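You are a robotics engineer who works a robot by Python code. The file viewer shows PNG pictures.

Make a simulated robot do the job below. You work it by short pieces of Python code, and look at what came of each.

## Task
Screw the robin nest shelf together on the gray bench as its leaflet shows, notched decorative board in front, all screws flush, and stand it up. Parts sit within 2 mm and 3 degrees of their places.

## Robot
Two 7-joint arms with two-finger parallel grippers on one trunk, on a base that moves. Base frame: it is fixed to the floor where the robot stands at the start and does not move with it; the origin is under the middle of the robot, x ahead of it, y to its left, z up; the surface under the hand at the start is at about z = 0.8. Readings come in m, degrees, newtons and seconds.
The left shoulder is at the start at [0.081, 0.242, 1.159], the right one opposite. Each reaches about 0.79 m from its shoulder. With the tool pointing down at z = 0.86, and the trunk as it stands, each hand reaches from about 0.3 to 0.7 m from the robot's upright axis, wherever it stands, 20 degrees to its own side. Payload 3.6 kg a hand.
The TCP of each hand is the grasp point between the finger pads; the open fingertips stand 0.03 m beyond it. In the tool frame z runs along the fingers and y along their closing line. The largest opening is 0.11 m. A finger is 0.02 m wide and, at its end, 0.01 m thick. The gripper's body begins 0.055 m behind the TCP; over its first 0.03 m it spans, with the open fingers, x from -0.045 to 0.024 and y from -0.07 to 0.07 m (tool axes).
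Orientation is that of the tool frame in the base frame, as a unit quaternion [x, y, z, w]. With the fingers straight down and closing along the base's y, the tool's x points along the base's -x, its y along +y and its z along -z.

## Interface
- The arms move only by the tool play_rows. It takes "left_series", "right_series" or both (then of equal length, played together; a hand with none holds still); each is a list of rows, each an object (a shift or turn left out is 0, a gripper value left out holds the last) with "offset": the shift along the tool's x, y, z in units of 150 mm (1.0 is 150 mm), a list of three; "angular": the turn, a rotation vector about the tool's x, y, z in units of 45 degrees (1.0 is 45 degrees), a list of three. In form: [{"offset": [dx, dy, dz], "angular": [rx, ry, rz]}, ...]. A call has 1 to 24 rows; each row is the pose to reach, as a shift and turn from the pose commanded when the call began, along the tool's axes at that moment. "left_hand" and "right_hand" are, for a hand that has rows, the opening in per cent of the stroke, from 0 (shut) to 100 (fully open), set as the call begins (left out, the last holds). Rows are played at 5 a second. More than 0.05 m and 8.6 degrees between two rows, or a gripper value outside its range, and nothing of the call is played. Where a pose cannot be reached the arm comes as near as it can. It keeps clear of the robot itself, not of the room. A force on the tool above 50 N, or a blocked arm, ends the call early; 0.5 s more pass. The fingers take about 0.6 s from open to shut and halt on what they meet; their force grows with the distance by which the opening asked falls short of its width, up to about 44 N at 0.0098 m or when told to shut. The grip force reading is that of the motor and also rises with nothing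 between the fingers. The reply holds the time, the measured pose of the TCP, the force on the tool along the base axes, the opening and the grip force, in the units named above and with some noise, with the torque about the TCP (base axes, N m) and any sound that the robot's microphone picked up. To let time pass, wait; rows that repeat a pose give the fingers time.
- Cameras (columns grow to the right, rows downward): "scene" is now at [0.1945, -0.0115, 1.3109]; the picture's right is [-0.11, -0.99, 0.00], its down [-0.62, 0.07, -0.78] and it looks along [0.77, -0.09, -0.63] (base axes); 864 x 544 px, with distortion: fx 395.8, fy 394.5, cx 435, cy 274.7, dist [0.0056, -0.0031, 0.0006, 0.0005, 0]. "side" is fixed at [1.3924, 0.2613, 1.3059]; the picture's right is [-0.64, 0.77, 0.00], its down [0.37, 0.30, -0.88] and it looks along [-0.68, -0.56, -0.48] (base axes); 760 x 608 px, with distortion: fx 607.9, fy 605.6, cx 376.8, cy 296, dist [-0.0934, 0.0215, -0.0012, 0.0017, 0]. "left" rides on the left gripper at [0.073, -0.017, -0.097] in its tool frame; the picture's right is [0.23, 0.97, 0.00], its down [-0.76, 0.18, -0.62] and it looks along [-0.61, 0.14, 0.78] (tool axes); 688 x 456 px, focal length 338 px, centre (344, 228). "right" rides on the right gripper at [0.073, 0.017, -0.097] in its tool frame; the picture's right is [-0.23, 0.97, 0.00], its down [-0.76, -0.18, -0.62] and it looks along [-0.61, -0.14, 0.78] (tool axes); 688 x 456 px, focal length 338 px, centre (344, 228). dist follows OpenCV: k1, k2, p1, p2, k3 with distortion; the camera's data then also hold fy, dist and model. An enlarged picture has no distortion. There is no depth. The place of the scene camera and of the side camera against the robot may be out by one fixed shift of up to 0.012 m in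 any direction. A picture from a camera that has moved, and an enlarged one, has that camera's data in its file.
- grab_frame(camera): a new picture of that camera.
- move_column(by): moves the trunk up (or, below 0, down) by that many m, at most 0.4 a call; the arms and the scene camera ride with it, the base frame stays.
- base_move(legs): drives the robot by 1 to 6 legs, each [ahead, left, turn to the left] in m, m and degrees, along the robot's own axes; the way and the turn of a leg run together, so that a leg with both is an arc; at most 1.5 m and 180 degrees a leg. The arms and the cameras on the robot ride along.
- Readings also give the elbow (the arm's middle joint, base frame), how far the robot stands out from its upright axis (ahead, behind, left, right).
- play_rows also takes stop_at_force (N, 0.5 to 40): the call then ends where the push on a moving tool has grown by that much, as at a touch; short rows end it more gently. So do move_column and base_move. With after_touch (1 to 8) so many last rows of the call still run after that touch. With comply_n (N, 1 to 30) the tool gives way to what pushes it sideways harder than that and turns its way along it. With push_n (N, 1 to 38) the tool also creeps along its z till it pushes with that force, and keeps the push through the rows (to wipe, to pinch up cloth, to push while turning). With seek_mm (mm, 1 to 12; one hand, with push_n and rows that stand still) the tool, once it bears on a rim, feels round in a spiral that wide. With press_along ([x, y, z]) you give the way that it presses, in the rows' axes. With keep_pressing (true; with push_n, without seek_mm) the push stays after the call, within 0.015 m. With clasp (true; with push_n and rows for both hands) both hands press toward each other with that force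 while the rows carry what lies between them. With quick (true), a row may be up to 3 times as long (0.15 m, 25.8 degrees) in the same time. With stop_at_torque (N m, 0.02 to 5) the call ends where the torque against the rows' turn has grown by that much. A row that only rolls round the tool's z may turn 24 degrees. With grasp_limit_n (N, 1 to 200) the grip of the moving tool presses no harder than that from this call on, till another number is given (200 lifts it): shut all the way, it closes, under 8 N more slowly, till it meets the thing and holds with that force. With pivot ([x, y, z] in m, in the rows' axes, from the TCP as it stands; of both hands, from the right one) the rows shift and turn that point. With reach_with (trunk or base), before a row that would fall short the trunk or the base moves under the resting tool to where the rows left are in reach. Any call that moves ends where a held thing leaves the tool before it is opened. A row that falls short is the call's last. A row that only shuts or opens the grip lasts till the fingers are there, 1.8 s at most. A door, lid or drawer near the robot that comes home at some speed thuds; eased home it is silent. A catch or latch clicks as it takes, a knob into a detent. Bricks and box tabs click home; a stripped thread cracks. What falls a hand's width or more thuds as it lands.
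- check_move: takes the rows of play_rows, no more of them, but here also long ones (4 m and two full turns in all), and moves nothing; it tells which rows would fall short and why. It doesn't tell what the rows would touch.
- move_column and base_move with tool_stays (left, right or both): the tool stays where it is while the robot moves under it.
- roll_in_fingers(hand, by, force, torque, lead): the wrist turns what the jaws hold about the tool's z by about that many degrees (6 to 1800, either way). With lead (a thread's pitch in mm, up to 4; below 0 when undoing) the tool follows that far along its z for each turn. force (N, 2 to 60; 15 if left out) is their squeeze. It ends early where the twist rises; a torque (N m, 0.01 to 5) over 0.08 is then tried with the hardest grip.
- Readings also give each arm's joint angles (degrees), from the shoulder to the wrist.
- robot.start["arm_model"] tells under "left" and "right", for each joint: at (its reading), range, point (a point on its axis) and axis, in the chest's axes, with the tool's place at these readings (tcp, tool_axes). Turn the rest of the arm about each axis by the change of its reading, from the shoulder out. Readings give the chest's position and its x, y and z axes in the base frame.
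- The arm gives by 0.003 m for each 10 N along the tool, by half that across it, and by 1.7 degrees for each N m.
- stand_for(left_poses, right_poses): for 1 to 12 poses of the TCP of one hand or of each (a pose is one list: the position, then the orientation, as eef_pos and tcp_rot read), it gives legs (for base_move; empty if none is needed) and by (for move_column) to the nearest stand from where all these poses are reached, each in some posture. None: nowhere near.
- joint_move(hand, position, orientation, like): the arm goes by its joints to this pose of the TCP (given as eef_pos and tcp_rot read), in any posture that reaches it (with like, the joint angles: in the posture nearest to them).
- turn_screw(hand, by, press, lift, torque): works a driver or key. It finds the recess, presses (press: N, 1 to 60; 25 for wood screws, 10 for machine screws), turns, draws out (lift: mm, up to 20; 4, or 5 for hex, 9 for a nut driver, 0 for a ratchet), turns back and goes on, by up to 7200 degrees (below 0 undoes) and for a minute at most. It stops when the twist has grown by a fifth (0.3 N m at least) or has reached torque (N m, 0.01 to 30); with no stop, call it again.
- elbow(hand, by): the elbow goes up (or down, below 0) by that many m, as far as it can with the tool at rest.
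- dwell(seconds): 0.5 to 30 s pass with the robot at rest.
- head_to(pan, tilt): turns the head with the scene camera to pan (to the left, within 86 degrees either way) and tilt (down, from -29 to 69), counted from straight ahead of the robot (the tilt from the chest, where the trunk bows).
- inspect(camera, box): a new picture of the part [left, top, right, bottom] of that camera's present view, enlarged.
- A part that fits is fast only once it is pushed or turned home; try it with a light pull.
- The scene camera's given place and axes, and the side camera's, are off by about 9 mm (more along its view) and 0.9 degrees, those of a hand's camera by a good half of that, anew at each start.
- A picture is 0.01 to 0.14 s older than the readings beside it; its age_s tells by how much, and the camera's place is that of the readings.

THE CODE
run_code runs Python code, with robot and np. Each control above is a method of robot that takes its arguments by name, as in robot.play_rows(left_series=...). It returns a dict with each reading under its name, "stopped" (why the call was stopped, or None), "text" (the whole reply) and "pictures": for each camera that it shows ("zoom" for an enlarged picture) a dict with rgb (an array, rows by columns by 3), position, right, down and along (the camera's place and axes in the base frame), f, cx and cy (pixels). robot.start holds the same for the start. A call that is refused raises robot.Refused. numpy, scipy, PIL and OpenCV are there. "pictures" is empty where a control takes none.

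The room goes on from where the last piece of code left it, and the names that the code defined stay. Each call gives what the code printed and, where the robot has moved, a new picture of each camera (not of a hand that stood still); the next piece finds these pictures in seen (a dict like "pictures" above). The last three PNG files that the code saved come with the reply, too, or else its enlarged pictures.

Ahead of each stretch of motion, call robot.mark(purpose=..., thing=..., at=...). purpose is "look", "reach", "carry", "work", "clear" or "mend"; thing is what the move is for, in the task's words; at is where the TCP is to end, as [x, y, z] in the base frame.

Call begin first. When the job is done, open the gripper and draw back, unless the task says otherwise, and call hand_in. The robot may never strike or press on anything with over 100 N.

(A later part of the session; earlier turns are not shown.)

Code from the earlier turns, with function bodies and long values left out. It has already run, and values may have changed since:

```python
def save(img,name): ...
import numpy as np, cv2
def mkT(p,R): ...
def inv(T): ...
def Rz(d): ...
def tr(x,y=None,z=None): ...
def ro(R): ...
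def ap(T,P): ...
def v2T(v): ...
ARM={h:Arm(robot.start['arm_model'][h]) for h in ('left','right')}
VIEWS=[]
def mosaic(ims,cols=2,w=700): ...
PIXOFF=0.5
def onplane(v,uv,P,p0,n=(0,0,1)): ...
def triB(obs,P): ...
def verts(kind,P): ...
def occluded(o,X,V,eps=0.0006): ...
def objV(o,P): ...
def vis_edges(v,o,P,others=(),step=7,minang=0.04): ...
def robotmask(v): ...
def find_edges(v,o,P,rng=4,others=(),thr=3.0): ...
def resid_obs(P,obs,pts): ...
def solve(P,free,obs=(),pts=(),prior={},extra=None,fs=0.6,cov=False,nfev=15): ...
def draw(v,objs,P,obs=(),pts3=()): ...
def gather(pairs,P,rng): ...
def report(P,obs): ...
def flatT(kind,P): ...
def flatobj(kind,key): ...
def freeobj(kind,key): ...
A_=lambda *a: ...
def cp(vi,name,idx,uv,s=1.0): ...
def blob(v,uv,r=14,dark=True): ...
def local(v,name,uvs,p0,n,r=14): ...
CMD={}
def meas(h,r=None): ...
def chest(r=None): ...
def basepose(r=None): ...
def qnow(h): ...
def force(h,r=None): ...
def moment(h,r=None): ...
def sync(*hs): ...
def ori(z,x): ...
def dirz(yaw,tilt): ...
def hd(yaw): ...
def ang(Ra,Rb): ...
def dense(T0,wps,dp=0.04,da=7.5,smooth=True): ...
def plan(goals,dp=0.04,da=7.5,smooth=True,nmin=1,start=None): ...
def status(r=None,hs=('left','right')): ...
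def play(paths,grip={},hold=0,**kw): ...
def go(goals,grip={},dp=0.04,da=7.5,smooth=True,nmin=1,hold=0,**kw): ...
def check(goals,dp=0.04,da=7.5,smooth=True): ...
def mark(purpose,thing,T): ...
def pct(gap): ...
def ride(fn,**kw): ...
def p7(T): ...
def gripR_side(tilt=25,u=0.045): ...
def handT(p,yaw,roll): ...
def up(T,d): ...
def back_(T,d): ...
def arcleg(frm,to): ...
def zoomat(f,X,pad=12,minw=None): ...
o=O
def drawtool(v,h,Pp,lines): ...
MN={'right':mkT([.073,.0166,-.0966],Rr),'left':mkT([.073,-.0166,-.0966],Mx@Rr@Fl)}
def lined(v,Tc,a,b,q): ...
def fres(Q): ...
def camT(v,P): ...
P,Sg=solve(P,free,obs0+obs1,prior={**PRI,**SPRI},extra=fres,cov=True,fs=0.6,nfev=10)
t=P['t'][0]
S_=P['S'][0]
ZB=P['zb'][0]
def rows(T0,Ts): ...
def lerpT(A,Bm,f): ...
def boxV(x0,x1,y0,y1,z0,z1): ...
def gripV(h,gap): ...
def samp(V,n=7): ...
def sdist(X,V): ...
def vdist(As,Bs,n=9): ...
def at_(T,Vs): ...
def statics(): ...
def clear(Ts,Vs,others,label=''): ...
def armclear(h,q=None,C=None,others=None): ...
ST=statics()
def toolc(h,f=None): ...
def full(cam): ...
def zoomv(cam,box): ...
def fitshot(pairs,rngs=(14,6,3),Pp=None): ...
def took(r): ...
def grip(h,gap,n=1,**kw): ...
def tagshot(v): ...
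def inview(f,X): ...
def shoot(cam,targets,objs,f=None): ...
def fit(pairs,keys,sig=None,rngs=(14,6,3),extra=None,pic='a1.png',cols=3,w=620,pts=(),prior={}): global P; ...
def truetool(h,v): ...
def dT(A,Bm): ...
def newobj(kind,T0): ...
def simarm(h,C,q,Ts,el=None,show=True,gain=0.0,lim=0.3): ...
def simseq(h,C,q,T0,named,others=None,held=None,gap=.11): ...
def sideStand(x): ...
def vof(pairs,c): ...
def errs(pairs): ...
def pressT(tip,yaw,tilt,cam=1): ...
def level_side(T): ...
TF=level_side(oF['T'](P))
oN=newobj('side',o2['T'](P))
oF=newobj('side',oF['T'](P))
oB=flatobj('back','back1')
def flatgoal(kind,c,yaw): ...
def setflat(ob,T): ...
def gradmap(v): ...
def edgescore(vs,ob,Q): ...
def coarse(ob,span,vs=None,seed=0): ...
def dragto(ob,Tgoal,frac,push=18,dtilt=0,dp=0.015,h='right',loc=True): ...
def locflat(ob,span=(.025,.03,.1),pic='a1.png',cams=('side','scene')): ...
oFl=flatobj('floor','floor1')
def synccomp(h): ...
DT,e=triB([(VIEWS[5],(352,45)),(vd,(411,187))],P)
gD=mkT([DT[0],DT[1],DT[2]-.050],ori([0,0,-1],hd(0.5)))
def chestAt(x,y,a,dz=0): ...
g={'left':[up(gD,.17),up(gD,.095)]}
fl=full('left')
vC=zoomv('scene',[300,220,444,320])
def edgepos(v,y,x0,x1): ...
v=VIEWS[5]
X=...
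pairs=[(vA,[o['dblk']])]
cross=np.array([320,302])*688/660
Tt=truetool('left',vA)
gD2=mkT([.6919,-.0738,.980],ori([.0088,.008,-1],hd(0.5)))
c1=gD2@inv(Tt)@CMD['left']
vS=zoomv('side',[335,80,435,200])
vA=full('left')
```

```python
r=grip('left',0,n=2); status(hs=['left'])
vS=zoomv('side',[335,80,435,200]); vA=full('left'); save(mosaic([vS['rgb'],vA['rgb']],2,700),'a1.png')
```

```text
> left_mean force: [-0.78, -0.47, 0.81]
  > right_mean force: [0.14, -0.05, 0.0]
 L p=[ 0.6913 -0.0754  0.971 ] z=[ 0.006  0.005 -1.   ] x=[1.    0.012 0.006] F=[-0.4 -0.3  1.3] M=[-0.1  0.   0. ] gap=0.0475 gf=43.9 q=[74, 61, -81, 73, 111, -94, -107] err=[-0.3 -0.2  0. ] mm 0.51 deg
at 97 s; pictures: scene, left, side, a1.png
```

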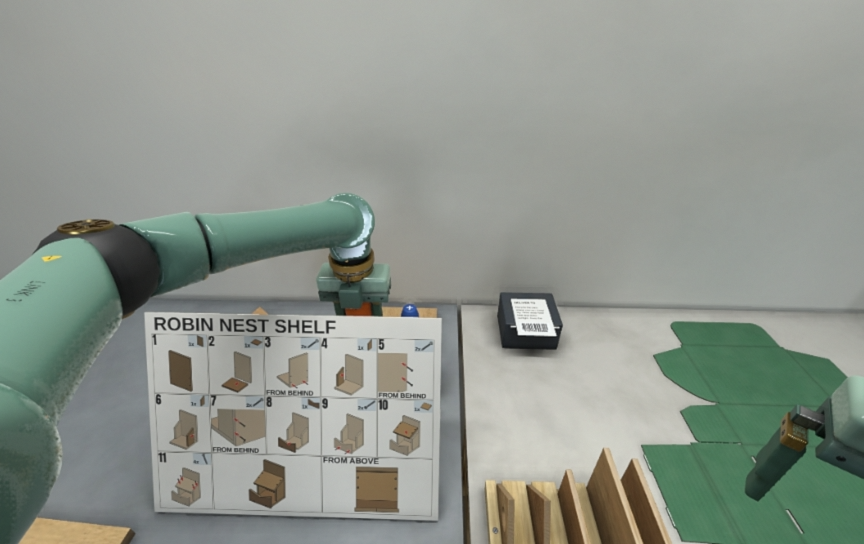

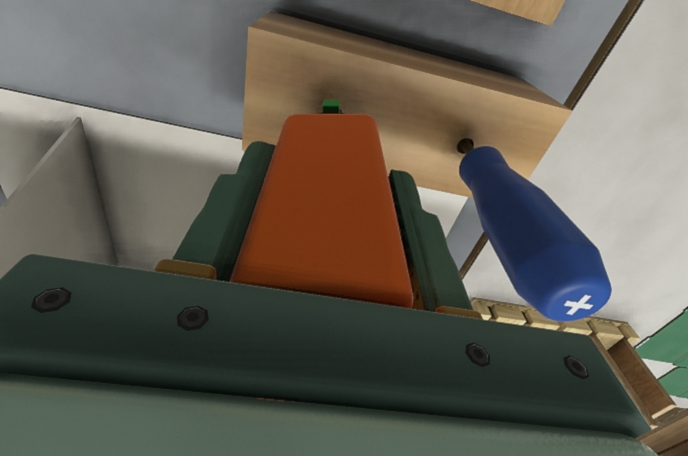

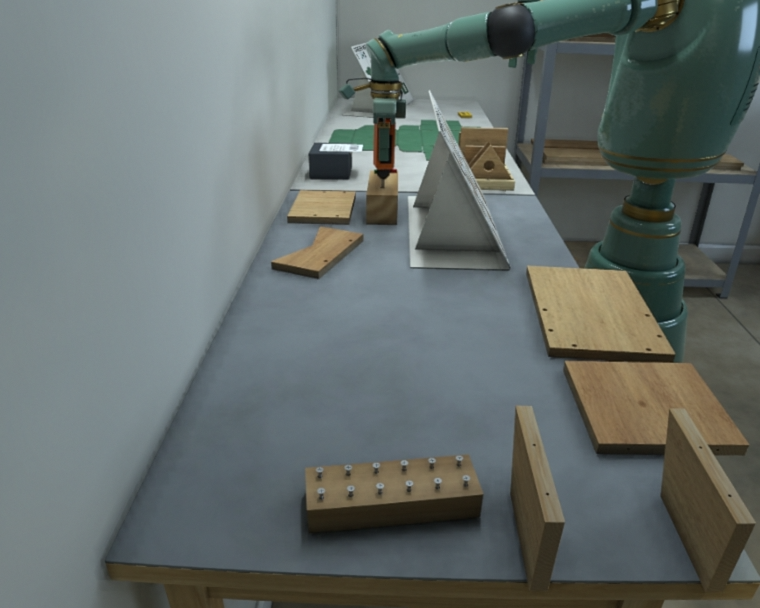

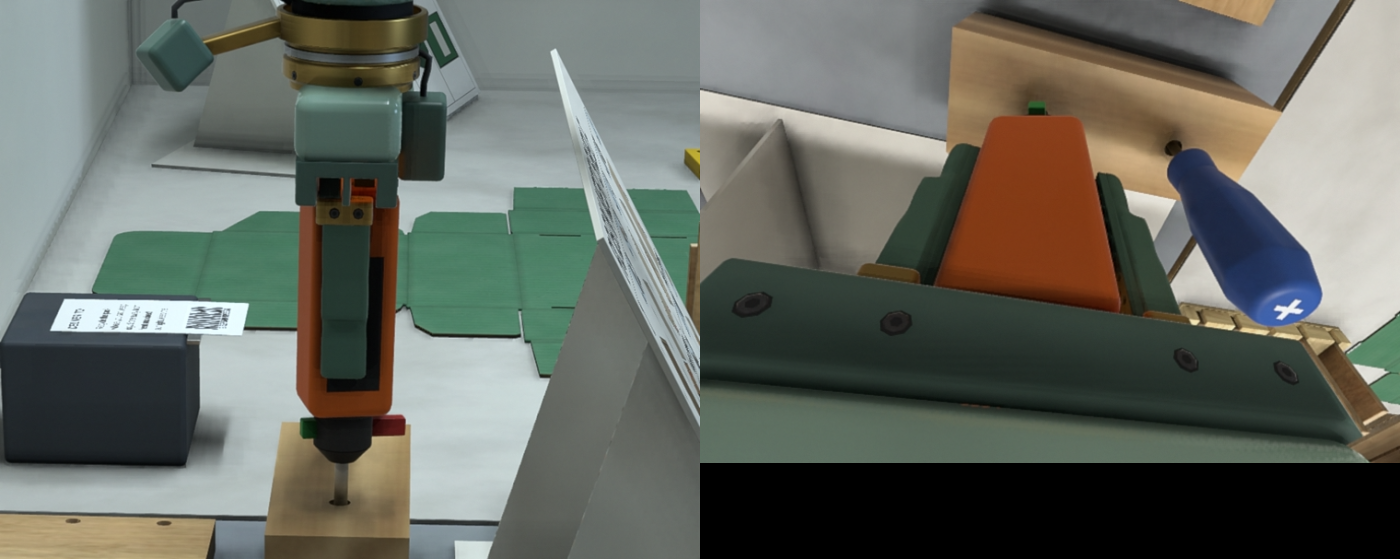

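```python
vA=zoomv('left',[260,85,400,178]); save(vA['rgb'],'a1.png')
def vedge(v,x,y0,y1):
    a=cv2.GaussianBlur(v['rgb'].astype(np.float32),(0,0),0.8)[y0:y1,int(x)-2:int(x)+3].mean(1);g=np.linalg.norm(a[2:]-a[:-2],axis=1);k=g[1:-1].argmax()+1
    return y0+1+k+0.5*(g[k-1]-g[k+1])/(g[k-1]-2*g[k]+g[k+1])
TCL=MN['left']@v2T(P['cam_left'])
def toolray(v,uv):
    uv=np.array(uv,float).reshape(-1,2)+PIXOFF;d=np.c_[(uv[:,0]-v['cx'])/v['f'],(uv[:,1]-v['cy'])/v['f'],np.ones(len(uv))]@TCL[:3,:3].T;return TCL[:3,3],d
def toolplane(v,uv,ax,val):
    o_,d=toolray(v,uv);return o_+d*((val-o_[ax])/d[:,ax])[:,None]
pts_=[(x,vedge(vA,x,125,165)) for x in (210,250,440,490)]; X=toolplane(vA,pts_,2,.050); print(pts_,X*1000); d=X[-1]-X[0]; print('skew',np.degrees(np.arctan2(d[0],d[1])))
```

```text
[(210, np.float64(143.2416666895151)), (250, np.float64(143.76242561638355)), (440, np.float64(141.86660413444042)), (490, np.float64(142.1161955446005))] [[ 16.7943 -16.1504  50.    ]
 [ 17.5484 -12.679   50.    ]
 [ 21.5202   3.7557  50.    ]
 [ 22.5009   8.0995  50.    ]]
skew 13.242273053443924
at 97 s; pictures: a1.png
```

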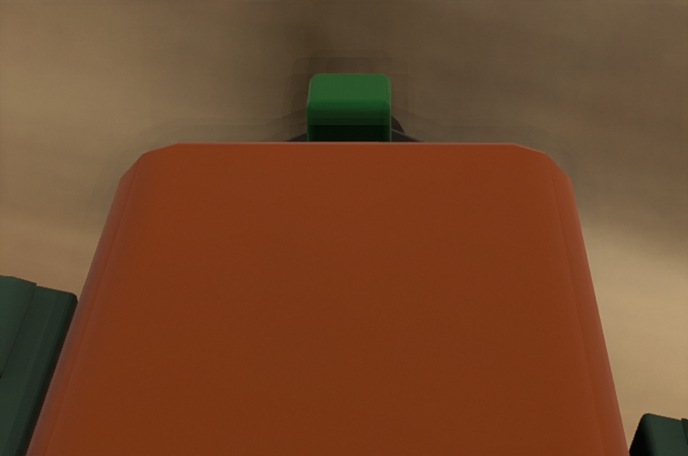

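```python
c1=CMD['left']@tr(0,0,-.001)@ro(Rz(-13.2))
mark('mend','driver',c1)
r=grip('left',.056)
r=go({'left':c1},da=5)
r=grip('left',0,n=2); status(hs=['left'])
vA=zoomv('left',[260,85,400,178]); vS=zoomv('side',[335,80,435,200]); save(mosaic([vS['rgb'],vA['rgb']],2,700),'a1.png')
pts_=[(x,vedge(vA,x,110,190)) for x in (210,250,440,490)]; X=toolplane(vA,pts_,2,.050); print(X*1000); d=X[-1]-X[0]; print('skew',np.degrees(np.arctan2(d[0],d[1])))
```

```text
> left_mean force: [-0.03, -0.39, 1.27]
  > right_mean force: [-0.04, -0.09, -0.06]
  > left_mean force: [-0.15, -0.62, 0.92]
  > right_mean force: [-0.2, -0.06, 0.07]
 L p=[ 0.6909 -0.0759  0.9717] z=[ 0.008  0.005 -1.   ] x=[0.972 0.233 0.009] F=[ 1.7 -0.9  2. ] M=[-0.08 -0.02  0.01] gap=0.0417 gf=44.0 q=[74, 61, -82, 74, 111, -93, -94] err=[-0.6 -0.6 -0.3] mm 0.52 deg
[[ 19.2336 -16.5305  50.    ]
 [ 19.6602 -13.0405  50.    ]
 [ 19.9565   4.1396  50.    ]
 [ 19.7781   8.8225  50.    ]]
skew 1.2304814461006235
at 101 s; pictures: scene, left, side, a1.png
```

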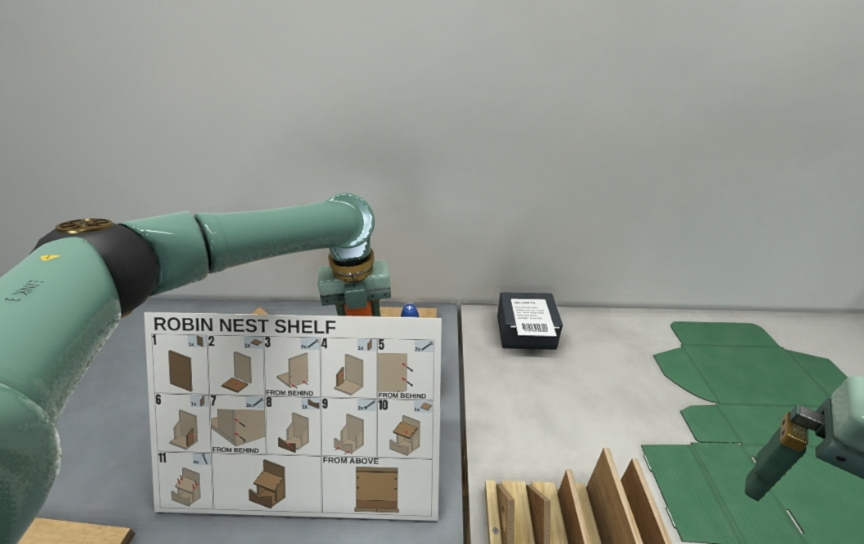

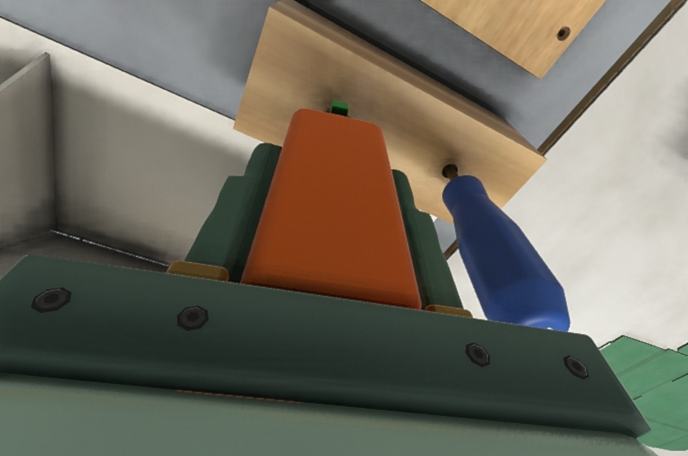

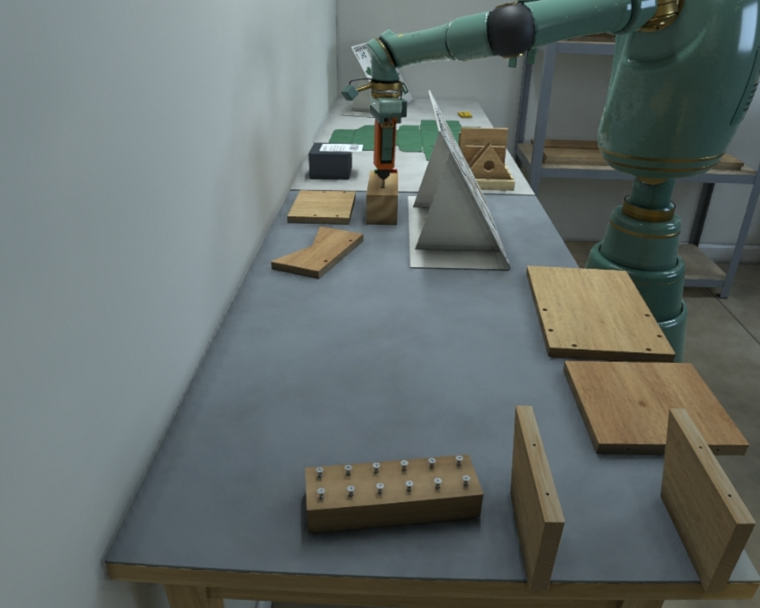

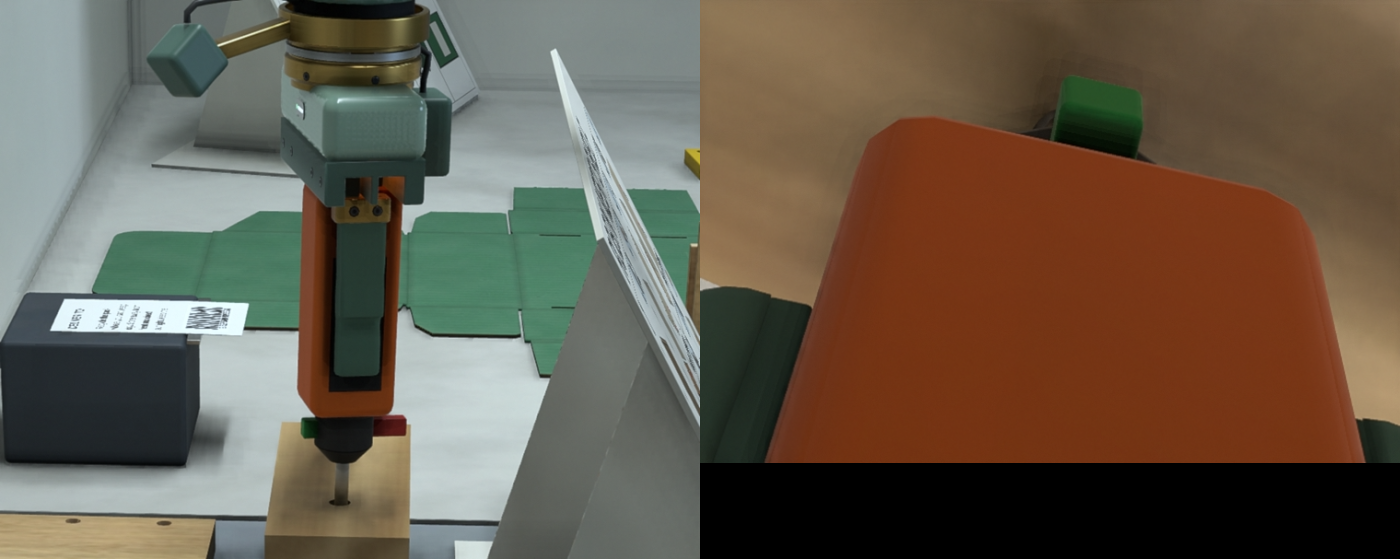

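```python
vA=zoomv('left',[220,0,560,225]); ob=fit([(vA,[o['dblk'],o['roof']])],[],pic=None); TPARK=truetool('left',vA); print(TPARK); CPARK=CMD['left'].copy()
c1=back_(CMD['left'],.07); c2=mkT([.68,-.075,1.25],ori([0,0,-1],hd(13.5)))
mark('carry','driver',c2)
r=go({'left':c1},dp=.015); status(hs=['left'])
vS=zoomv('side',[335,80,435,200]); vA=zoomv('left',[280,50,400,130]); save(mosaic([vS['rgb'],vA['rgb']],2,760),'a1.png')
r=go({'left':c2},dp=.035); status(hs=['left'])
```

```text
le:256/0.09
  shot38_left [-0.9 -0.9 -0.2  0.   1.7  3.2] +- [0.3 0.2 0.1 0.9 1.  0.6]
[[ 0.972   0.2347  0.0105  0.692 ]
 [ 0.2347 -0.9721  0.0035 -0.0741]
 [ 0.0111 -0.0009 -0.9999  0.972 ]
 [ 0.      0.      0.      1.    ]]
 L p=[ 0.69   -0.0762  1.0417] z=[ 0.009  0.008 -1.   ] x=[0.972 0.233 0.011] F=[-0.1 -0.2 -2.1] M=[ 0.01 -0.01  0.01] gap=0.0417 gf=44.4 q=[82, 63, -80, 78, 118, -106, -87] err=[-0.9 -0.  -0.3] mm 0.39 deg
 L p=[ 0.6814 -0.0755  1.2512] z=[ 0.002 -0.003 -1.   ] x=[0.972 0.233 0.001] F=[-0.4 -0.6 -3.6] M=[0.03 0.01 0.  ] gap=0.0417 gf=43.7 q=[112, 60, -86, 72, 149, -144, -65] err=[ 1.4 -0.5  1.2] mm 0.23 deg
at 104 s; pictures: scene, left, side, a1.png
```

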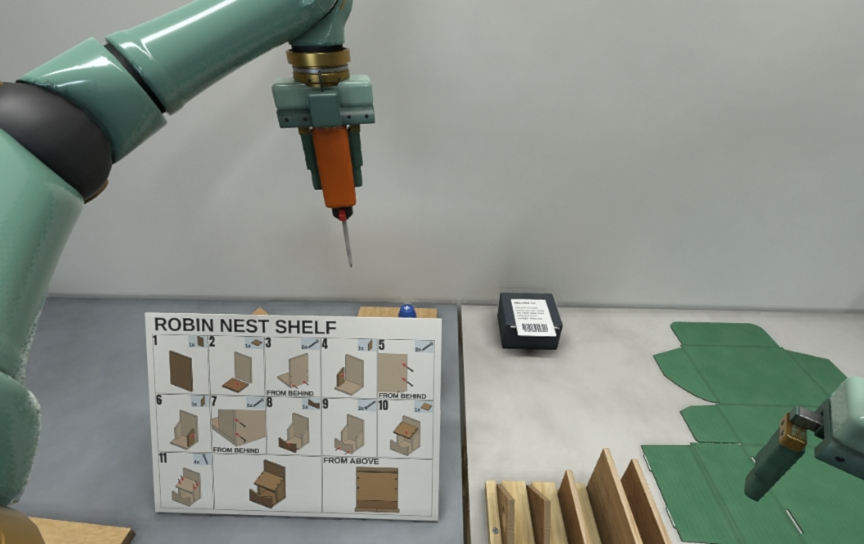

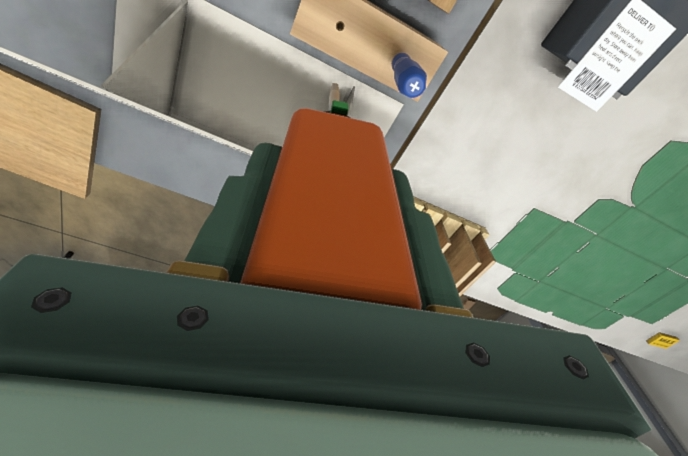

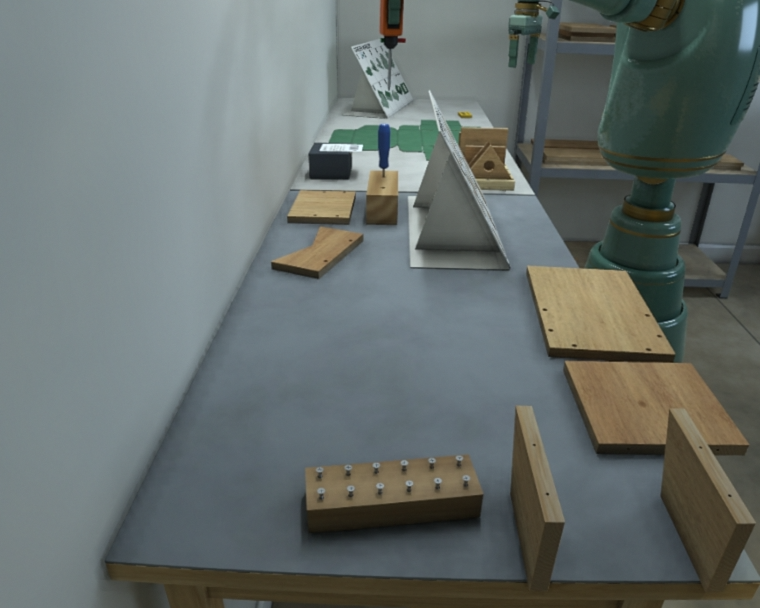

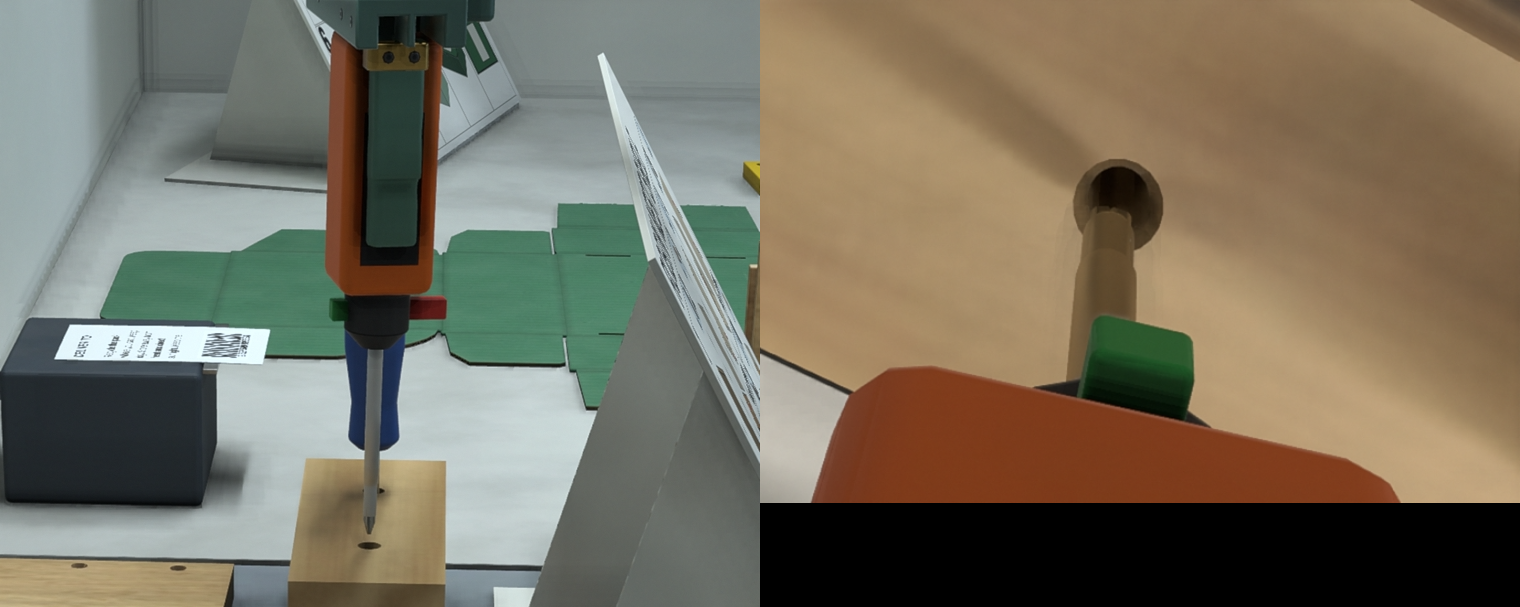

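```python
vS=zoomv('side',[330,10,456,110]); vC=zoomv('scene',[280,190,424,280]); vA=zoomv('left',[280,60,394,136]); vA2=zoomv('left',[280,0,480,130]); vA3=zoomv('left',[0,50,200,210])
save(mosaic([vS['rgb'],vC['rgb'],vA['rgb']],2,864),'a1.png')
```

```text
at 104 s; pictures: a1.png
```

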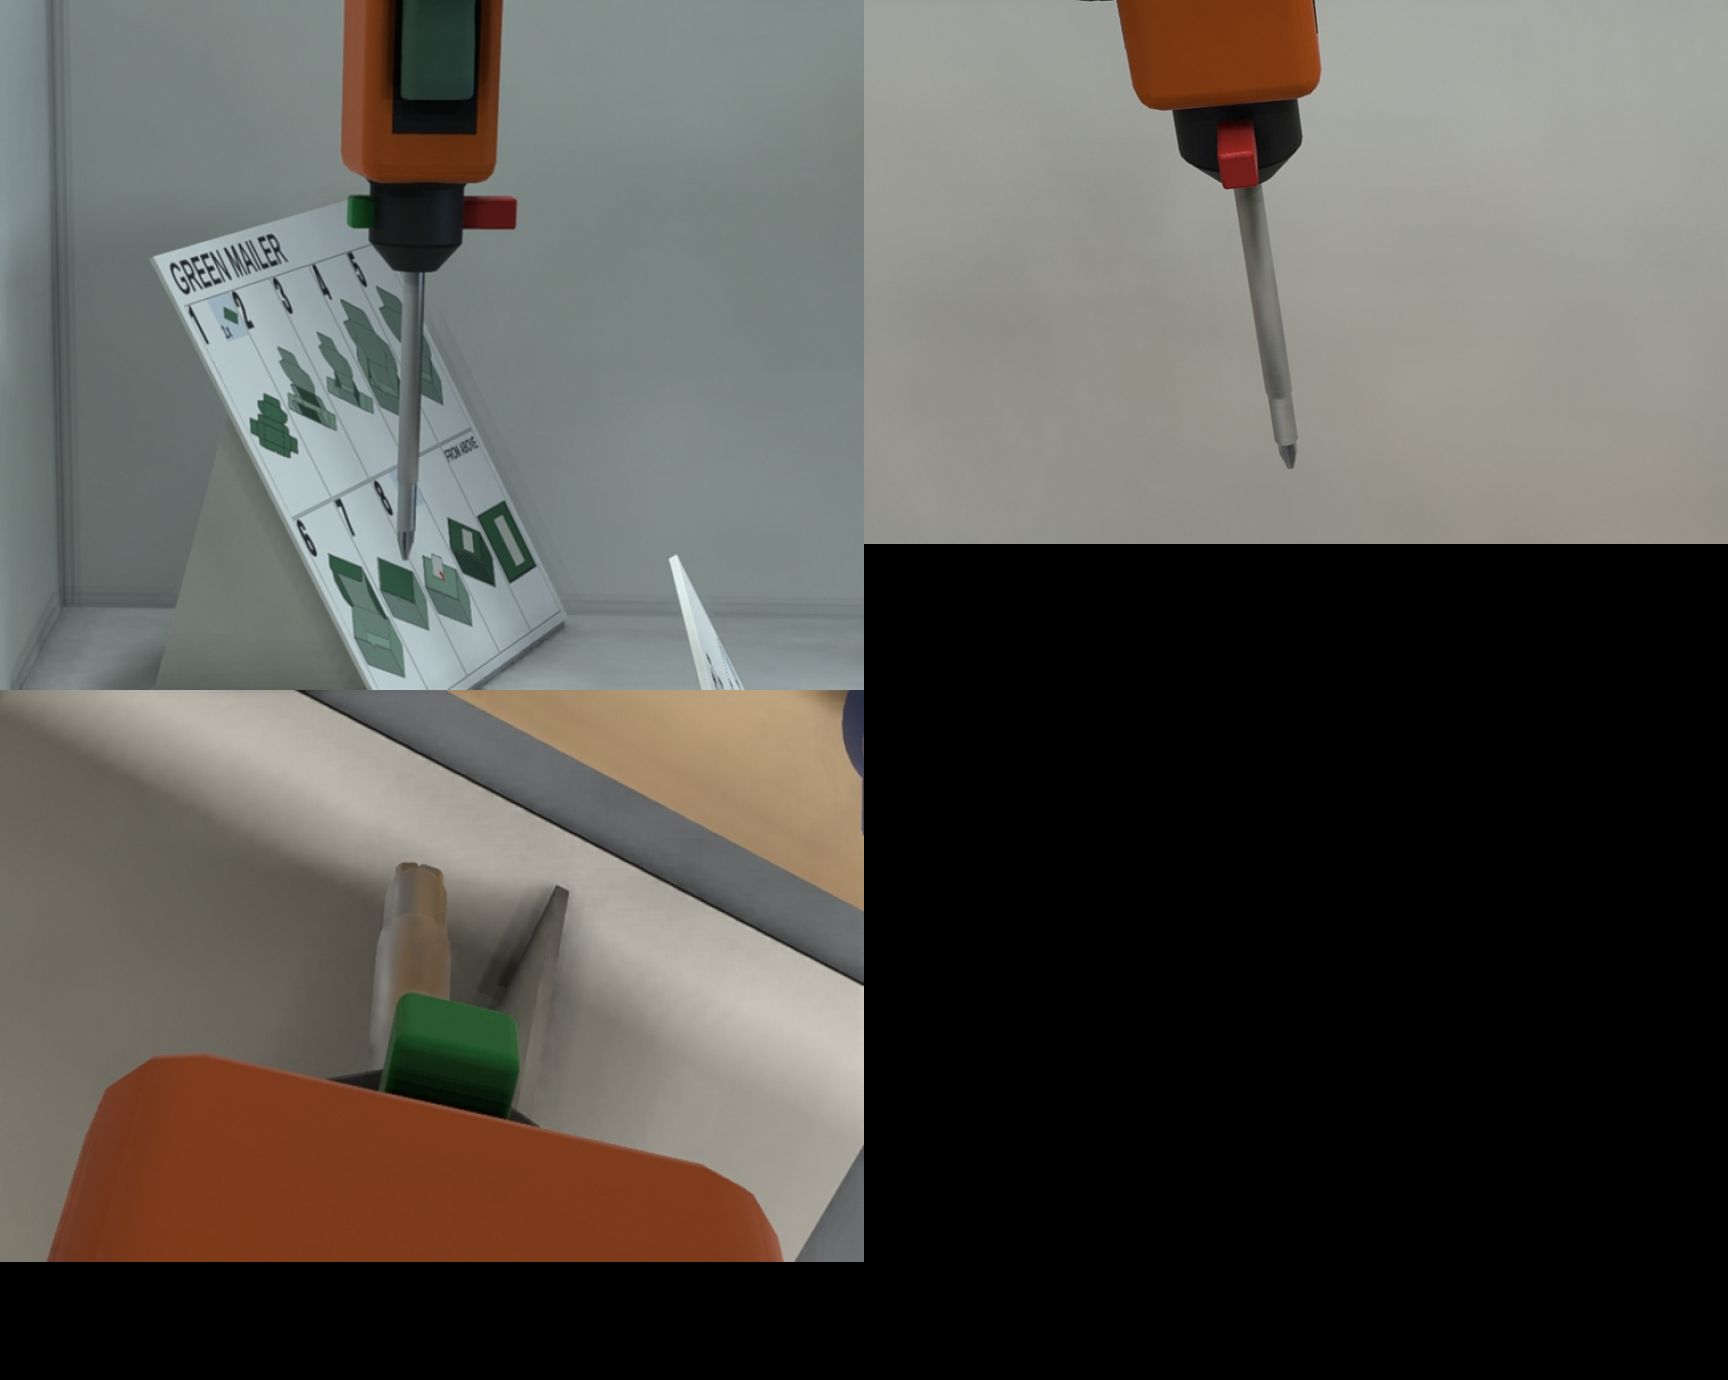

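```python
ob=fit([(vA2,[o['dblk'],o['roof']]),(vA3,[oB])],[],pic=None); Tt=truetool('left',vA2); errs([(vA2,0)])
k=760/864
tip,e=triB([(vS,(404*k,559*k)),(vC,(1290.5-864,468))],P); sh,e2=triB([(vS,(406.5*k,531*k)),(vC,(1287-864,442))],P); ch,e3=triB([(vS,(414*k,270*k)),(vC,(1247.5-864,180))],P)
print(tip,e,e2,e3); print('tip',ap(inv(Tt),tip)*1000,'shoulder',ap(inv(Tt),sh)*1000,'chuck',ap(inv(Tt),ch)*1000); print('by reading',ap(inv(meas('left')),tip)*1000)
k=688/864; print('hand cam shoulder on z',toolplane(vA,[(418*k,(893-690)*k)],2,.160)*1000, toolplane(vA,[(416*k,(940-690)*k)],2,.146)*1000)
```

```text
le:215/0.33 le:192/0.11
  shot41_left [ 0.3 -1.7 -2.6 -0.8  3.1  1.9] +- [0.2 0.4 0.2 0.8 0.4 0.3]
L true-cmd dp [3.05 1.96 1.54] mm, dr [-0.24 -0.13 -0.  ] deg | true-read dp [1.69 2.47 0.34] mm, dr [-0.05 -0.01 -0.01] deg
[ 0.6834 -0.0748  1.0835] [0.0002 0.0002] [0.0001 0.0001] [0.0007 0.0007]
tip [ -0.2734   0.9613 168.0218] shoulder [ -0.9206   1.1009 159.4959] chuck [-1.9065  1.3044 82.8847]
by reading [  1.9345  -0.8931 167.6727]
hand cam shoulder on z [[  0.2682   0.6378 160.    ]] [[  0.0883   0.6511 146.    ]]
at 104 s; pictures: none, as the robot has not moved
```

```python
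TIP=A_(0,.0007,.168); DRV=[boxV(-.021,.021,-.021,.021,-.055,.053),boxV(-.033,.02,-.014,.014,.053,.083),boxV(-.004,.004,-.004,.004,.083,.168)]
D_=P['D'][0]; Wd=P['W'][0]; Wf_=P['Wfl'][0]
# grips in part frames
GF=mkT([-Wf_/2+.028,D_/2,t/2],ori([1,0,0],[0,1,0]))
GB=mkT([Wd/2-.022,-t/2,.120],ori([-1,0,0],[0,0,-1]))
pF=oFl['T'](P)@GF; pBk=oB['T'](P)@GB; print(pF,pBk)
PSI=40; CF=A_(.50,.61)
def floorStand(c,psi): return tr(c[0],c[1],ZB)@ro(ori(np.cross(hd(psi),[0,0,1]),hd(psi)))@tr(0,0,-t/2)
TFs=floorStand(CF,PSI); print(TFs)
def backOver(Tfloor):
    # assembly frame: floor's y=D edge (up) is the rear edge
    return Tfloor@tr(0,D_,0)@ro(Rz(180))
TBs=backOver(TFs); print(TBs@GB)
def bodyV(C,bx):
    return [ap(C,boxV(-.15,.15,-.17,.17,-.33,.1)),ap(tr(bx[0],bx[1],0),boxV(-.11,.11,-.11,.11,.4,C[2,3]-.3))]
SC=(-0.22,0.69,25); Cc=chestAt(*SC,.119); T0=Cc@inv(chest())@CMD['right']; print('R at SC',T0[:3,3])
ot=dict(body=bodyV(Cc,SC),bench=ST['bench'],near=[objV(oN,P)],far=[objV(oF,P)],back=[objV(oB,P)])
pre=back_(pF,.075); m1=mkT([.2,.56,.95],lerpT(T0,pre,.6)[:3,:3])
lift=up(pF,.06); m2=up(lerpT(lift,TFs@GF,.55),.075)
q,T=simseq('right',Cc,qnow('right'),T0,[('pre',[m1,pre]),('grip',[pF])],others=ot,gap=.05)
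q,T=simseq('right',Cc,q,T,[('stand',[lift,m2,up(TFs@GF,.02),TFs@GF])],others=ot,gap=.02,held=[ap(inv(GF),verts('floor',P))])
preB=back_(pBk,.07); off=back_(TFs@GF,.085)
q,T=simseq('right',Cc,q,T,[('off',[off]),('preB',[tr(-.01,0,.08)@lerpT(off,preB,.6),tr(-.01,0,.02)@preB,preB]),('gripB',[pBk]),('lift',[up(pBk,.1),up(pBk,.22)])],others=ot,gap=.05)
qB=q
```

```text
[[-0.0091  0.      1.      0.2542]
 [ 1.      0.      0.0091  0.6176]
 [ 0.      1.      0.      0.8069]
 [ 0.      0.      0.      1.    ]] [[ 0.0557  0.      0.9984  0.2563]
 [ 0.9984  0.     -0.0557  0.3864]
 [-0.      1.      0.      0.8069]
 [ 0.      0.      0.      1.    ]]
[[ 0.766   0.      0.6428  0.4945]
 [ 0.6428  0.     -0.766   0.6166]
 [ 0.      1.      0.      0.7983]
 [ 0.      0.      0.      1.    ]]
[[-0.6428  0.      0.766   0.5175]
 [ 0.766   0.      0.6428  0.4793]
 [ 0.      1.     -0.      0.9809]
 [ 0.      0.      0.      1.    ]]
R at SC [0.2159 0.7636 1.1156]
pre      R err 0.306 end [71, -21, -145, 96, -162, 137, 56] min [71, -21, -145, 96, -162, 66, -122] max [112, 85, -108, 142, -112, 137, 74] elbow [0.1  0.71 1.15] wrist [-0.1   0.79  0.95]
         arm {'body': -104} hand {'body': -1, 'bench': 84, 'back': 65}
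grip     R err 0.275 end [78, -21, -145, 99, -162, 127, 59] min [75, -21, -145, 98, -162, 127, 57] max [78, -21, -145, 99, -162, 133, 59] elbow [0.11 0.72 1.17] wrist [-0.08  0.8   0.97]
         arm {'body': -42} hand {'body': 81, 'bench': 12, 'back': 77}
stand    R err 0.455 end [112, -21, -145, 142, -162, 104, 170] min [84, -21, -145, 107, -162, 99, 62] max [119, -21, -145, 142, -162, 129, 170] elbow [0.12 0.72 1.34] wrist [-0.05  0.68  1.11]
         arm {'body': -66} hand {'body': 36, 'bench': 0, 'near': 24, 'far': 65, 'back': 18}
off      R err 0.443 end [106, -21, -145, 142, -162, 114, 170] min [106, -21, -145, 142, -162, 107, 170] max [110, -21, -145, 142, -162, 114, 170] elbow [0.13 0.73 1.31] wrist [-0.07  0.67  1.1 ]
         arm {'body': -82} hand {'bench': 35, 'back': 18}
preB     R err 0.411 end [71, -21, -145, 128, -162, 134, 98] min [71, -21, -145, 128, -162, 115, 98] max [106, -21, -145, 142, -162, 135, 170] elbow [0.1  0.71 1.14] wrist [-0.17  0.67  1.04]
         arm {'body': -154} hand {'bench': 53, 'back': 24}
gripB    R err 0.427 end [79, -17, -145, 130, -162, 127, 97] min [75, -19, -145, 129, -162, 127, 97] max [79, -17, -145, 130, -162, 131, 97] elbow [0.13 0.71 1.18] wrist [-0.12  0.68  1.04]
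         arm {'body': -141} hand {'bench': 11, 'back': 16}
lift     R err 0.425 end [104, -21, -145, 142, -162, 131, 110] min [83, -21, -145, 137, -162, 127, 103] max [104, -21, -145, 142, -162, 131, 110] elbow [0.13 0.73 1.3 ] wrist [-0.07  0.67  1.1 ]
         arm {'body': -146} hand {'bench': 15, 'back': -8}
at 104 s; pictures: none, as the robot has not moved
```

```python
def iksols(h,C,T,n=60,seed=0):
    A=ARM[h];rs=np.random.RandomState(seed);S=[];Ci=inv(C)
    for k in range(n):
        q0=np.r_[rs.uniform(0,130),rs.uniform(10,70),rs.uniform(-130,-20),rs.uniform(40,130),rs.uniform(-160,160,3)];q,e=A.ik(Ci@T,q0,it=50,margin=6)
        if e<1e-3 and all(np.abs(q-s).max()>18 for s in S): S.append(q)
    return S
def quicksim(h,C,q,Ts):
    A=ARM[h];Ci=inv(C);Q=[];em=0
    for T in Ts:
        q2,e=A.ik(Ci@T,q,it=8,margin=2);em=max(em,e);q=q2;Q.append(q)
        if e>.03: break
    Q=np.array(Q);return Q,em,np.minimum(Q-A.rng[:,0],A.rng[:,1]-Q).min()
def seqpath(h,T0,wpsl):
    Ts=[];ends=[]
    for w in wpsl:
        p=plan({h:w},start={h:T0})[h];Ts+=p;T0=p[-1];ends.append(len(Ts)-1)
    return Ts,ends
def rank(h,C,T0,wpsl,others,n=60,top=8):
    Ts,ends=seqpath(h,T0,wpsl);out=[]
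    for q in iksols(h,C,T0,n):
        Q,em,mg=quicksim(h,C,q,Ts)
        if em<.004:
            cl=[armclear(h,x,C,others) for x in Q[::4]];cl={k:min(c[k] for c in cl) for k in cl[0]};out.append((min(mg,25)+min(min(cl.values()),40)*.5-np.abs(np.diff(Q,axis=0)).max()*.2,q,Q,mg,cl))
    out.sort(key=lambda x:-x[0])
    for s,q,Q,mg,cl in out[:top]: print('%.0f margin %.0f step %.0f'%(s,mg,np.abs(np.diff(Q,axis=0)).max()),q.round().astype(int).tolist(),'->',[Q[e].round().astype(int).tolist() for e in ends],cl,'elb',ap(C,ARM[h].fk(q)[1])[3].round(2))
    print(len(out),'feasible'); return out
def armclear(h,q=None,C=None,others=None):
    Pp=ap(chest() if C is None else C,ARM[h].fk(qnow(h) if q is None else q)[1]);s=np.linspace(0,1,12)[:,None];X=np.r_[Pp[1]+(.4+.6*s)*(Pp[3]-Pp[1]),Pp[3]+s*(Pp[5]-Pp[3])]
    return {k:round((min(sdist(X,V).min() for V in Bs)-.05)*1000) for k,Bs in (others or statics()).items()}
wl=[[pF],[lift,m2,up(TFs@GF,.02),TFs@GF],[off,tr(-.01,0,.08)@lerpT(off,preB,.6),tr(-.01,0,.02)@preB,preB,pBk],[up(pBk,.1),up(pBk,.22)]]
res=rank('right',Cc,pre,wl,dict(body=ot['body'],bench=ot['bench'],back=ot['back']),n=120)
```

```text
20 margin 13 step 16 [25, 28, -102, 82, -4, -138, -87] -> [[35, 29, -106, 76, -2, -127, -89], [55, 49, -111, 60, -70, -67, 17], [28, 53, -111, 78, -7, -124, -68], [48, 90, -114, 131, -17, -117, -95]] {'body': 40, 'bench': 37, 'back': 20} elb [0.06 0.42 1.01]
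19 margin 13 step 19 [13, 29, -83, 82, -28, -121, -103] -> [[22, 30, -84, 76, -26, -112, -104], [40, 50, -82, 60, -92, -55, 15], [10, 54, -81, 78, -29, -109, -83], [9, 90, -76, 131, -18, -117, -95]] {'body': 40, 'bench': 37, 'back': 20} elb [0.02 0.4  1.  ]
18 margin 13 step 25 [3, 26, -66, 82, -47, -106, -113] -> [[11, 28, -66, 76, -45, -98, -115], [31, 48, -64, 60, -108, -47, 17], [-7, 50, -54, 78, -50, -94, -94], [-29, 89, -37, 131, -18, -116, -96]] {'body': 37, 'bench': 37, 'back': 20} elb [-0.02  0.39  0.99]
16 margin 10 step 18 [20, 29, -94, 82, 71, 131, -9] -> [[29, 30, -97, 76, 85, 120, 2], [50, 50, -103, 60, 69, 63, 162], [21, 54, -100, 78, 85, 118, 26], [28, 90, -94, 131, 84, 117, 6]] {'body': 40, 'bench': 37, 'back': 20} elb [0.05 0.41 1.  ]
9 margin 2 step 14 [36, 25, -120, 82, 28, -158, -62] -> [[48, 23, -131, 76, 30, -143, -66], [66, 44, -137, 60, -50, -79, 24], [38, 49, -128, 78, 9, -133, -57], [79, 89, -145, 131, -17, -118, -95]] {'body': 40, 'bench': 37, 'back': 20} elb [0.1  0.45 1.02]
9 margin 2 step 15 [36, 25, -120, 82, 71, 158, -20] -> [[50, 21, -134, 76, 100, 144, 3], [69, 41, -144, 60, 89, 83, 158], [42, 47, -136, 78, 94, 137, 26], [72, 90, -139, 131, 84, 117, 6]] {'body': 40, 'bench': 37, 'back': 20} elb [0.1  0.45 1.02]
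7 margin 2 step 24 [0, 25, -62, 82, 64, 102, 1] -> [[9, 27, -61, 76, 74, 95, 6], [33, 49, -69, 60, 51, 49, 170], [-6, 50, -55, 78, 75, 94, 30], [-22, 90, -44, 131, 84, 116, 6]] {'body': 36, 'bench': 37, 'back': 20} elb [-0.04  0.39  0.99]
7 feasible
at 104 s; pictures: none, as the robot has not moved
```

```python
Hh=P['H'][0]
def asmUp(c,face): return tr(c[0],c[1],ZB)@ro(ori([0,0,1],hd(face-90)))
TA2=oF['T'](P)@tr(.0838,0,-t); TA2=mkT([TA2[0,3],TA2[1,3],ZB+S_],TF[:3,:3]); print(TA2)
def GT(sg): return mkT([0,-t/2,.240],ori([0,0,-1],[sg,0,0]))
def asmBack(top,psi): return mkT(A_(top[0],top[1],ZB+t)+Hh*hd(psi),ori(-hd(psi),np.cross([0,0,1],-hd(psi))))
for SD,dz in [((0.03,0.55,-5),.17)]:
    Cd=chestAt(*SD,dz); od=dict(body=bodyV(Cd,SD),bench=ST['bench'],leaflet=ST['leaflet'])
    TU=asmUp((.53,.56),PSI-90-15); hold=TBs@GB
    print('hold+upright'); res=rank('right',Cd,up(hold,.02),[[hold],[up(hold,.035),up(lerpT(hold,TU@GB,.5),.08),up(TU@GB,.02),TU@GB],[back_(TU@GB,.07)]],od,n=80,top=4)
    for sg in (1,-1):
        print('top grip',sg); g0=TU@GT(sg); g2=TA2@GT(sg); hang=asmUp((.45,.55),-90)
        res=rank('right',Cd,up(g0,.08),[[g0],[up(g0,.03),up(lerpT(g0,g2,.5),.12),up(g2,.11),g2]],od,n=80,top=4)
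    # left arm
    for x_ in (0,90,180,270):
        def drvT(p,yaw=x_): return mkT(A_(*p)+[0,0,.168],ori([0,0,-1],hd(yaw)))
        h1=ap(TBs,[.055,-t,.0088]); h2=ap(TBs,[-.055,-t,.0088]); s1_=ap(o['blk']['T'](P),[-.075,-.015,.044])
        print('left yaw',x_); res=rank('left',Cd,drvT(s1_+[0,0,.05]),[[drvT(s1_)],[drvT(s1_+[0,0,.2]),drvT(h1+[0,0,.05])],[drvT(h1)],[drvT(h2+[0,0,.05])]],od,n=40,top=1)
```

```text
[[-1.      0.      0.0048  0.4297]
 [-0.0048 -0.     -1.      0.9128]
 [ 0.     -1.      0.      0.8931]
 [ 0.      0.      0.      1.    ]]
hold+upright
30 margin 29 step 12 [60, 31, -110, 89, 89, 50, 41] -> [[58, 29, -110, 84, 85, 51, 44], [48, 13, -117, 77, 95, 79, -72], [45, 21, -118, 89, 87, 86, -79]] {'body': 15, 'bench': 89, 'leaflet': 162} elb [0.26 0.15 1.17]
22 margin 40 step 16 [40, 32, -80, 89, 79, 28, 45] -> [[40, 31, -83, 84, 73, 31, 50], [33, 17, -91, 77, 84, 59, -71], [27, 25, -92, 89, 80, 65, -77]] {'body': 0, 'bench': 89, 'leaflet': 162} elb [0.2  0.15 1.11]
20 margin 33 step 11 [14, 18, -39, 89, 130, -11, -13] -> [[12, 14, -34, 84, 131, -17, -16], [25, 16, -79, 77, 79, 50, -70], [18, 25, -80, 89, 75, 54, -74]] {'body': -6, 'bench': 89, 'leaflet': 162} elb [0.12 0.22 1.04]
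18 margin 6 step 11 [74, 23, -133, 89, 95, 68, 42] -> [[72, 21, -133, 84, 93, 69, 44], [60, 4, -139, 77, 105, 96, -68], [58, 10, -141, 89, 94, 108, -79]] {'body': 27, 'bench': 89, 'leaflet': 162} elb [0.31 0.18 1.22]
12 feasible
top grip 1
0 feasible
top grip -1
-5 margin 9 step 30 [107, -10, -123, 59, -80, 82, 5] -> [[98, -12, -126, 55, -83, 75, 7], [41, -14, -68, 13, -50, 79, -67]] {'body': -16, 'bench': 93, 'leaflet': 225} elb [0.34 0.36 1.39]
-10 margin 8 step 28 [90, -5, -90, 59, -126, 107, 0] -> [[81, -7, -92, 55, -129, 99, 1], [37, -15, -42, 16, -79, 81, -64]] {'body': -25, 'bench': 93, 'leaflet': 232} elb [0.35 0.34 1.32]
-18 margin 3 step 30 [115, -17, -140, 59, -55, 72, 0] -> [[105, -19, -144, 55, -57, 66, 3], [42, -14, -81, 14, -36, 78, -68]] {'body': -31, 'bench': 93, 'leaflet': 222} elb [0.33 0.39 1.42]
3 feasible
left yaw 0
44 margin 27 step 6 [87, 39, -97, 78, 117, -95, -108] -> [[81, 38, -97, 74, 112, -89, -111], [109, 22, -99, 99, 137, -103, -68], [103, 22, -101, 100, 129, -99, -69], [106, 28, -98, 84, 137, -108, -85]] {'body': 58, 'bench': 377, 'leaflet': 509} elb [0.36 0.94 1.3 ]
8 feasible
left yaw 90
44 margin 27 step 6 [85, 39, -94, 78, 116, -97, -17] -> [[80, 38, -94, 74, 111, -91, -21], [107, 22, -97, 99, 137, -105, 23], [101, 22, -98, 100, 129, -101, 23], [104, 28, -96, 84, 136, -111, 7]] {'body': 58, 'bench': 377, 'leaflet': 509} elb [0.36 0.94 1.3 ]
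8 feasible
left yaw 180
44 margin 27 step 6 [82, 40, -88, 78, 114, -101, 74] -> [[76, 38, -88, 74, 109, -94, 70], [104, 22, -93, 99, 137, -109, 116], [98, 23, -94, 100, 128, -105, 115], [101, 28, -92, 84, 136, -115, 99]] {'body': 59, 'bench': 377, 'leaflet': 509} elb [0.35 0.94 1.29]
7 feasible
left yaw 270
44 margin 28 step 7 [79, 39, -83, 78, -132, 104, -80] -> [[73, 38, -83, 74, -133, 98, -78], [93, 22, -79, 99, -132, 126, -52], [87, 22, -80, 100, -136, 122, -50], [95, 28, -83, 84, -131, 123, -71]] {'body': 57, 'bench': 377, 'leaflet': 509} elb [0.35 0.94 1.28]
5 feasible
at 104 s; pictures: none, as the robot has not moved
```

```python
def jpath(h,C,q0,q1,n=16): 
    Q=[q0+(np.array(q1)-q0)*f for f in np.linspace(0,1,n)]; return Q,[C@ARM[h].fk(q)[0] for q in Q]
q1=np.array([25,28,-102,82,-4,-138,-87.]); preH=up(pre,.0)
q1,e=ARM['right'].ik(inv(Cc)@preH,q1); print(q1,e)
Q,Ts=jpath('right',Cc,qnow('right'),q1); print(np.array([T[:3,3] for T in Ts]).round(2).tolist()); ot['floor']=[objV(oFl,P)]; clear(Ts,gripV('right',.05),ot)
Ts,ends=seqpath('right',pre,wl[:3]+[[up(pBk,.1),tr(.06,.06,.2)@pBk]]); Q,em,mg=quicksim('right',Cc,q1,Ts); print(em,mg,Q[-1].round())
T1=Cd@inv(Cc)@Ts[-1]; print('at SD',T1[:3,3])
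Ts,ends=seqpath('right',T1,[[up(hold,.02)],[hold],[up(hold,.035),up(lerpT(hold,TU@GB,.5),.08),up(TU@GB,.02),TU@GB],[back_(TU@GB,.07)]]); Q,em,mg=quicksim('right',Cd,Q[-1],Ts); print(em,mg,[Q[min(e,len(Q)-1)].round().tolist() for e in ends])
```

```text
[  25.0296   28.3119 -101.6336   81.6159   -3.8061 -137.9467  -86.8583] 3.7438233797367e-05
[[0.22, 0.76, 1.12], [0.2, 0.8, 1.08], [0.19, 0.83, 1.06], [0.18, 0.87, 1.04], [0.17, 0.9, 1.03], [0.18, 0.92, 1.02], [0.19, 0.93, 1.01], [0.21, 0.93, 0.99], [0.23, 0.92, 0.97], [0.25, 0.89, 0.94], [0.27, 0.85, 0.91], [0.27, 0.81, 0.88], [0.26, 0.76, 0.85], [0.24, 0.71, 0.83], [0.21, 0.66, 0.81], [0.18, 0.62, 0.81]]
clear  16 {'body': '49@15', 'bench': '16@12', 'near': '27@11', 'far': '193@11', 'back': '106@15', 'floor': '-4@13'}
5.1603150239525214e-05 21.503725892866683 [  54.   77. -110.  122.   -9. -115. -102.]
at SD [0.3692 0.0712 1.0725]
0.05352856237634215 2.0 [[72.0, 24.0, -130.0, 89.0, -51.0, -65.0, -103.0], [70.0, 23.0, -130.0, 84.0, -53.0, -66.0, -100.0], [72.0, -3.0, -145.0, 87.0, 1.0, -108.0, -170.0], [72.0, -3.0, -145.0, 87.0, 1.0, -108.0, -170.0]]
at 104 s; pictures: none, as the robot has not moved
```

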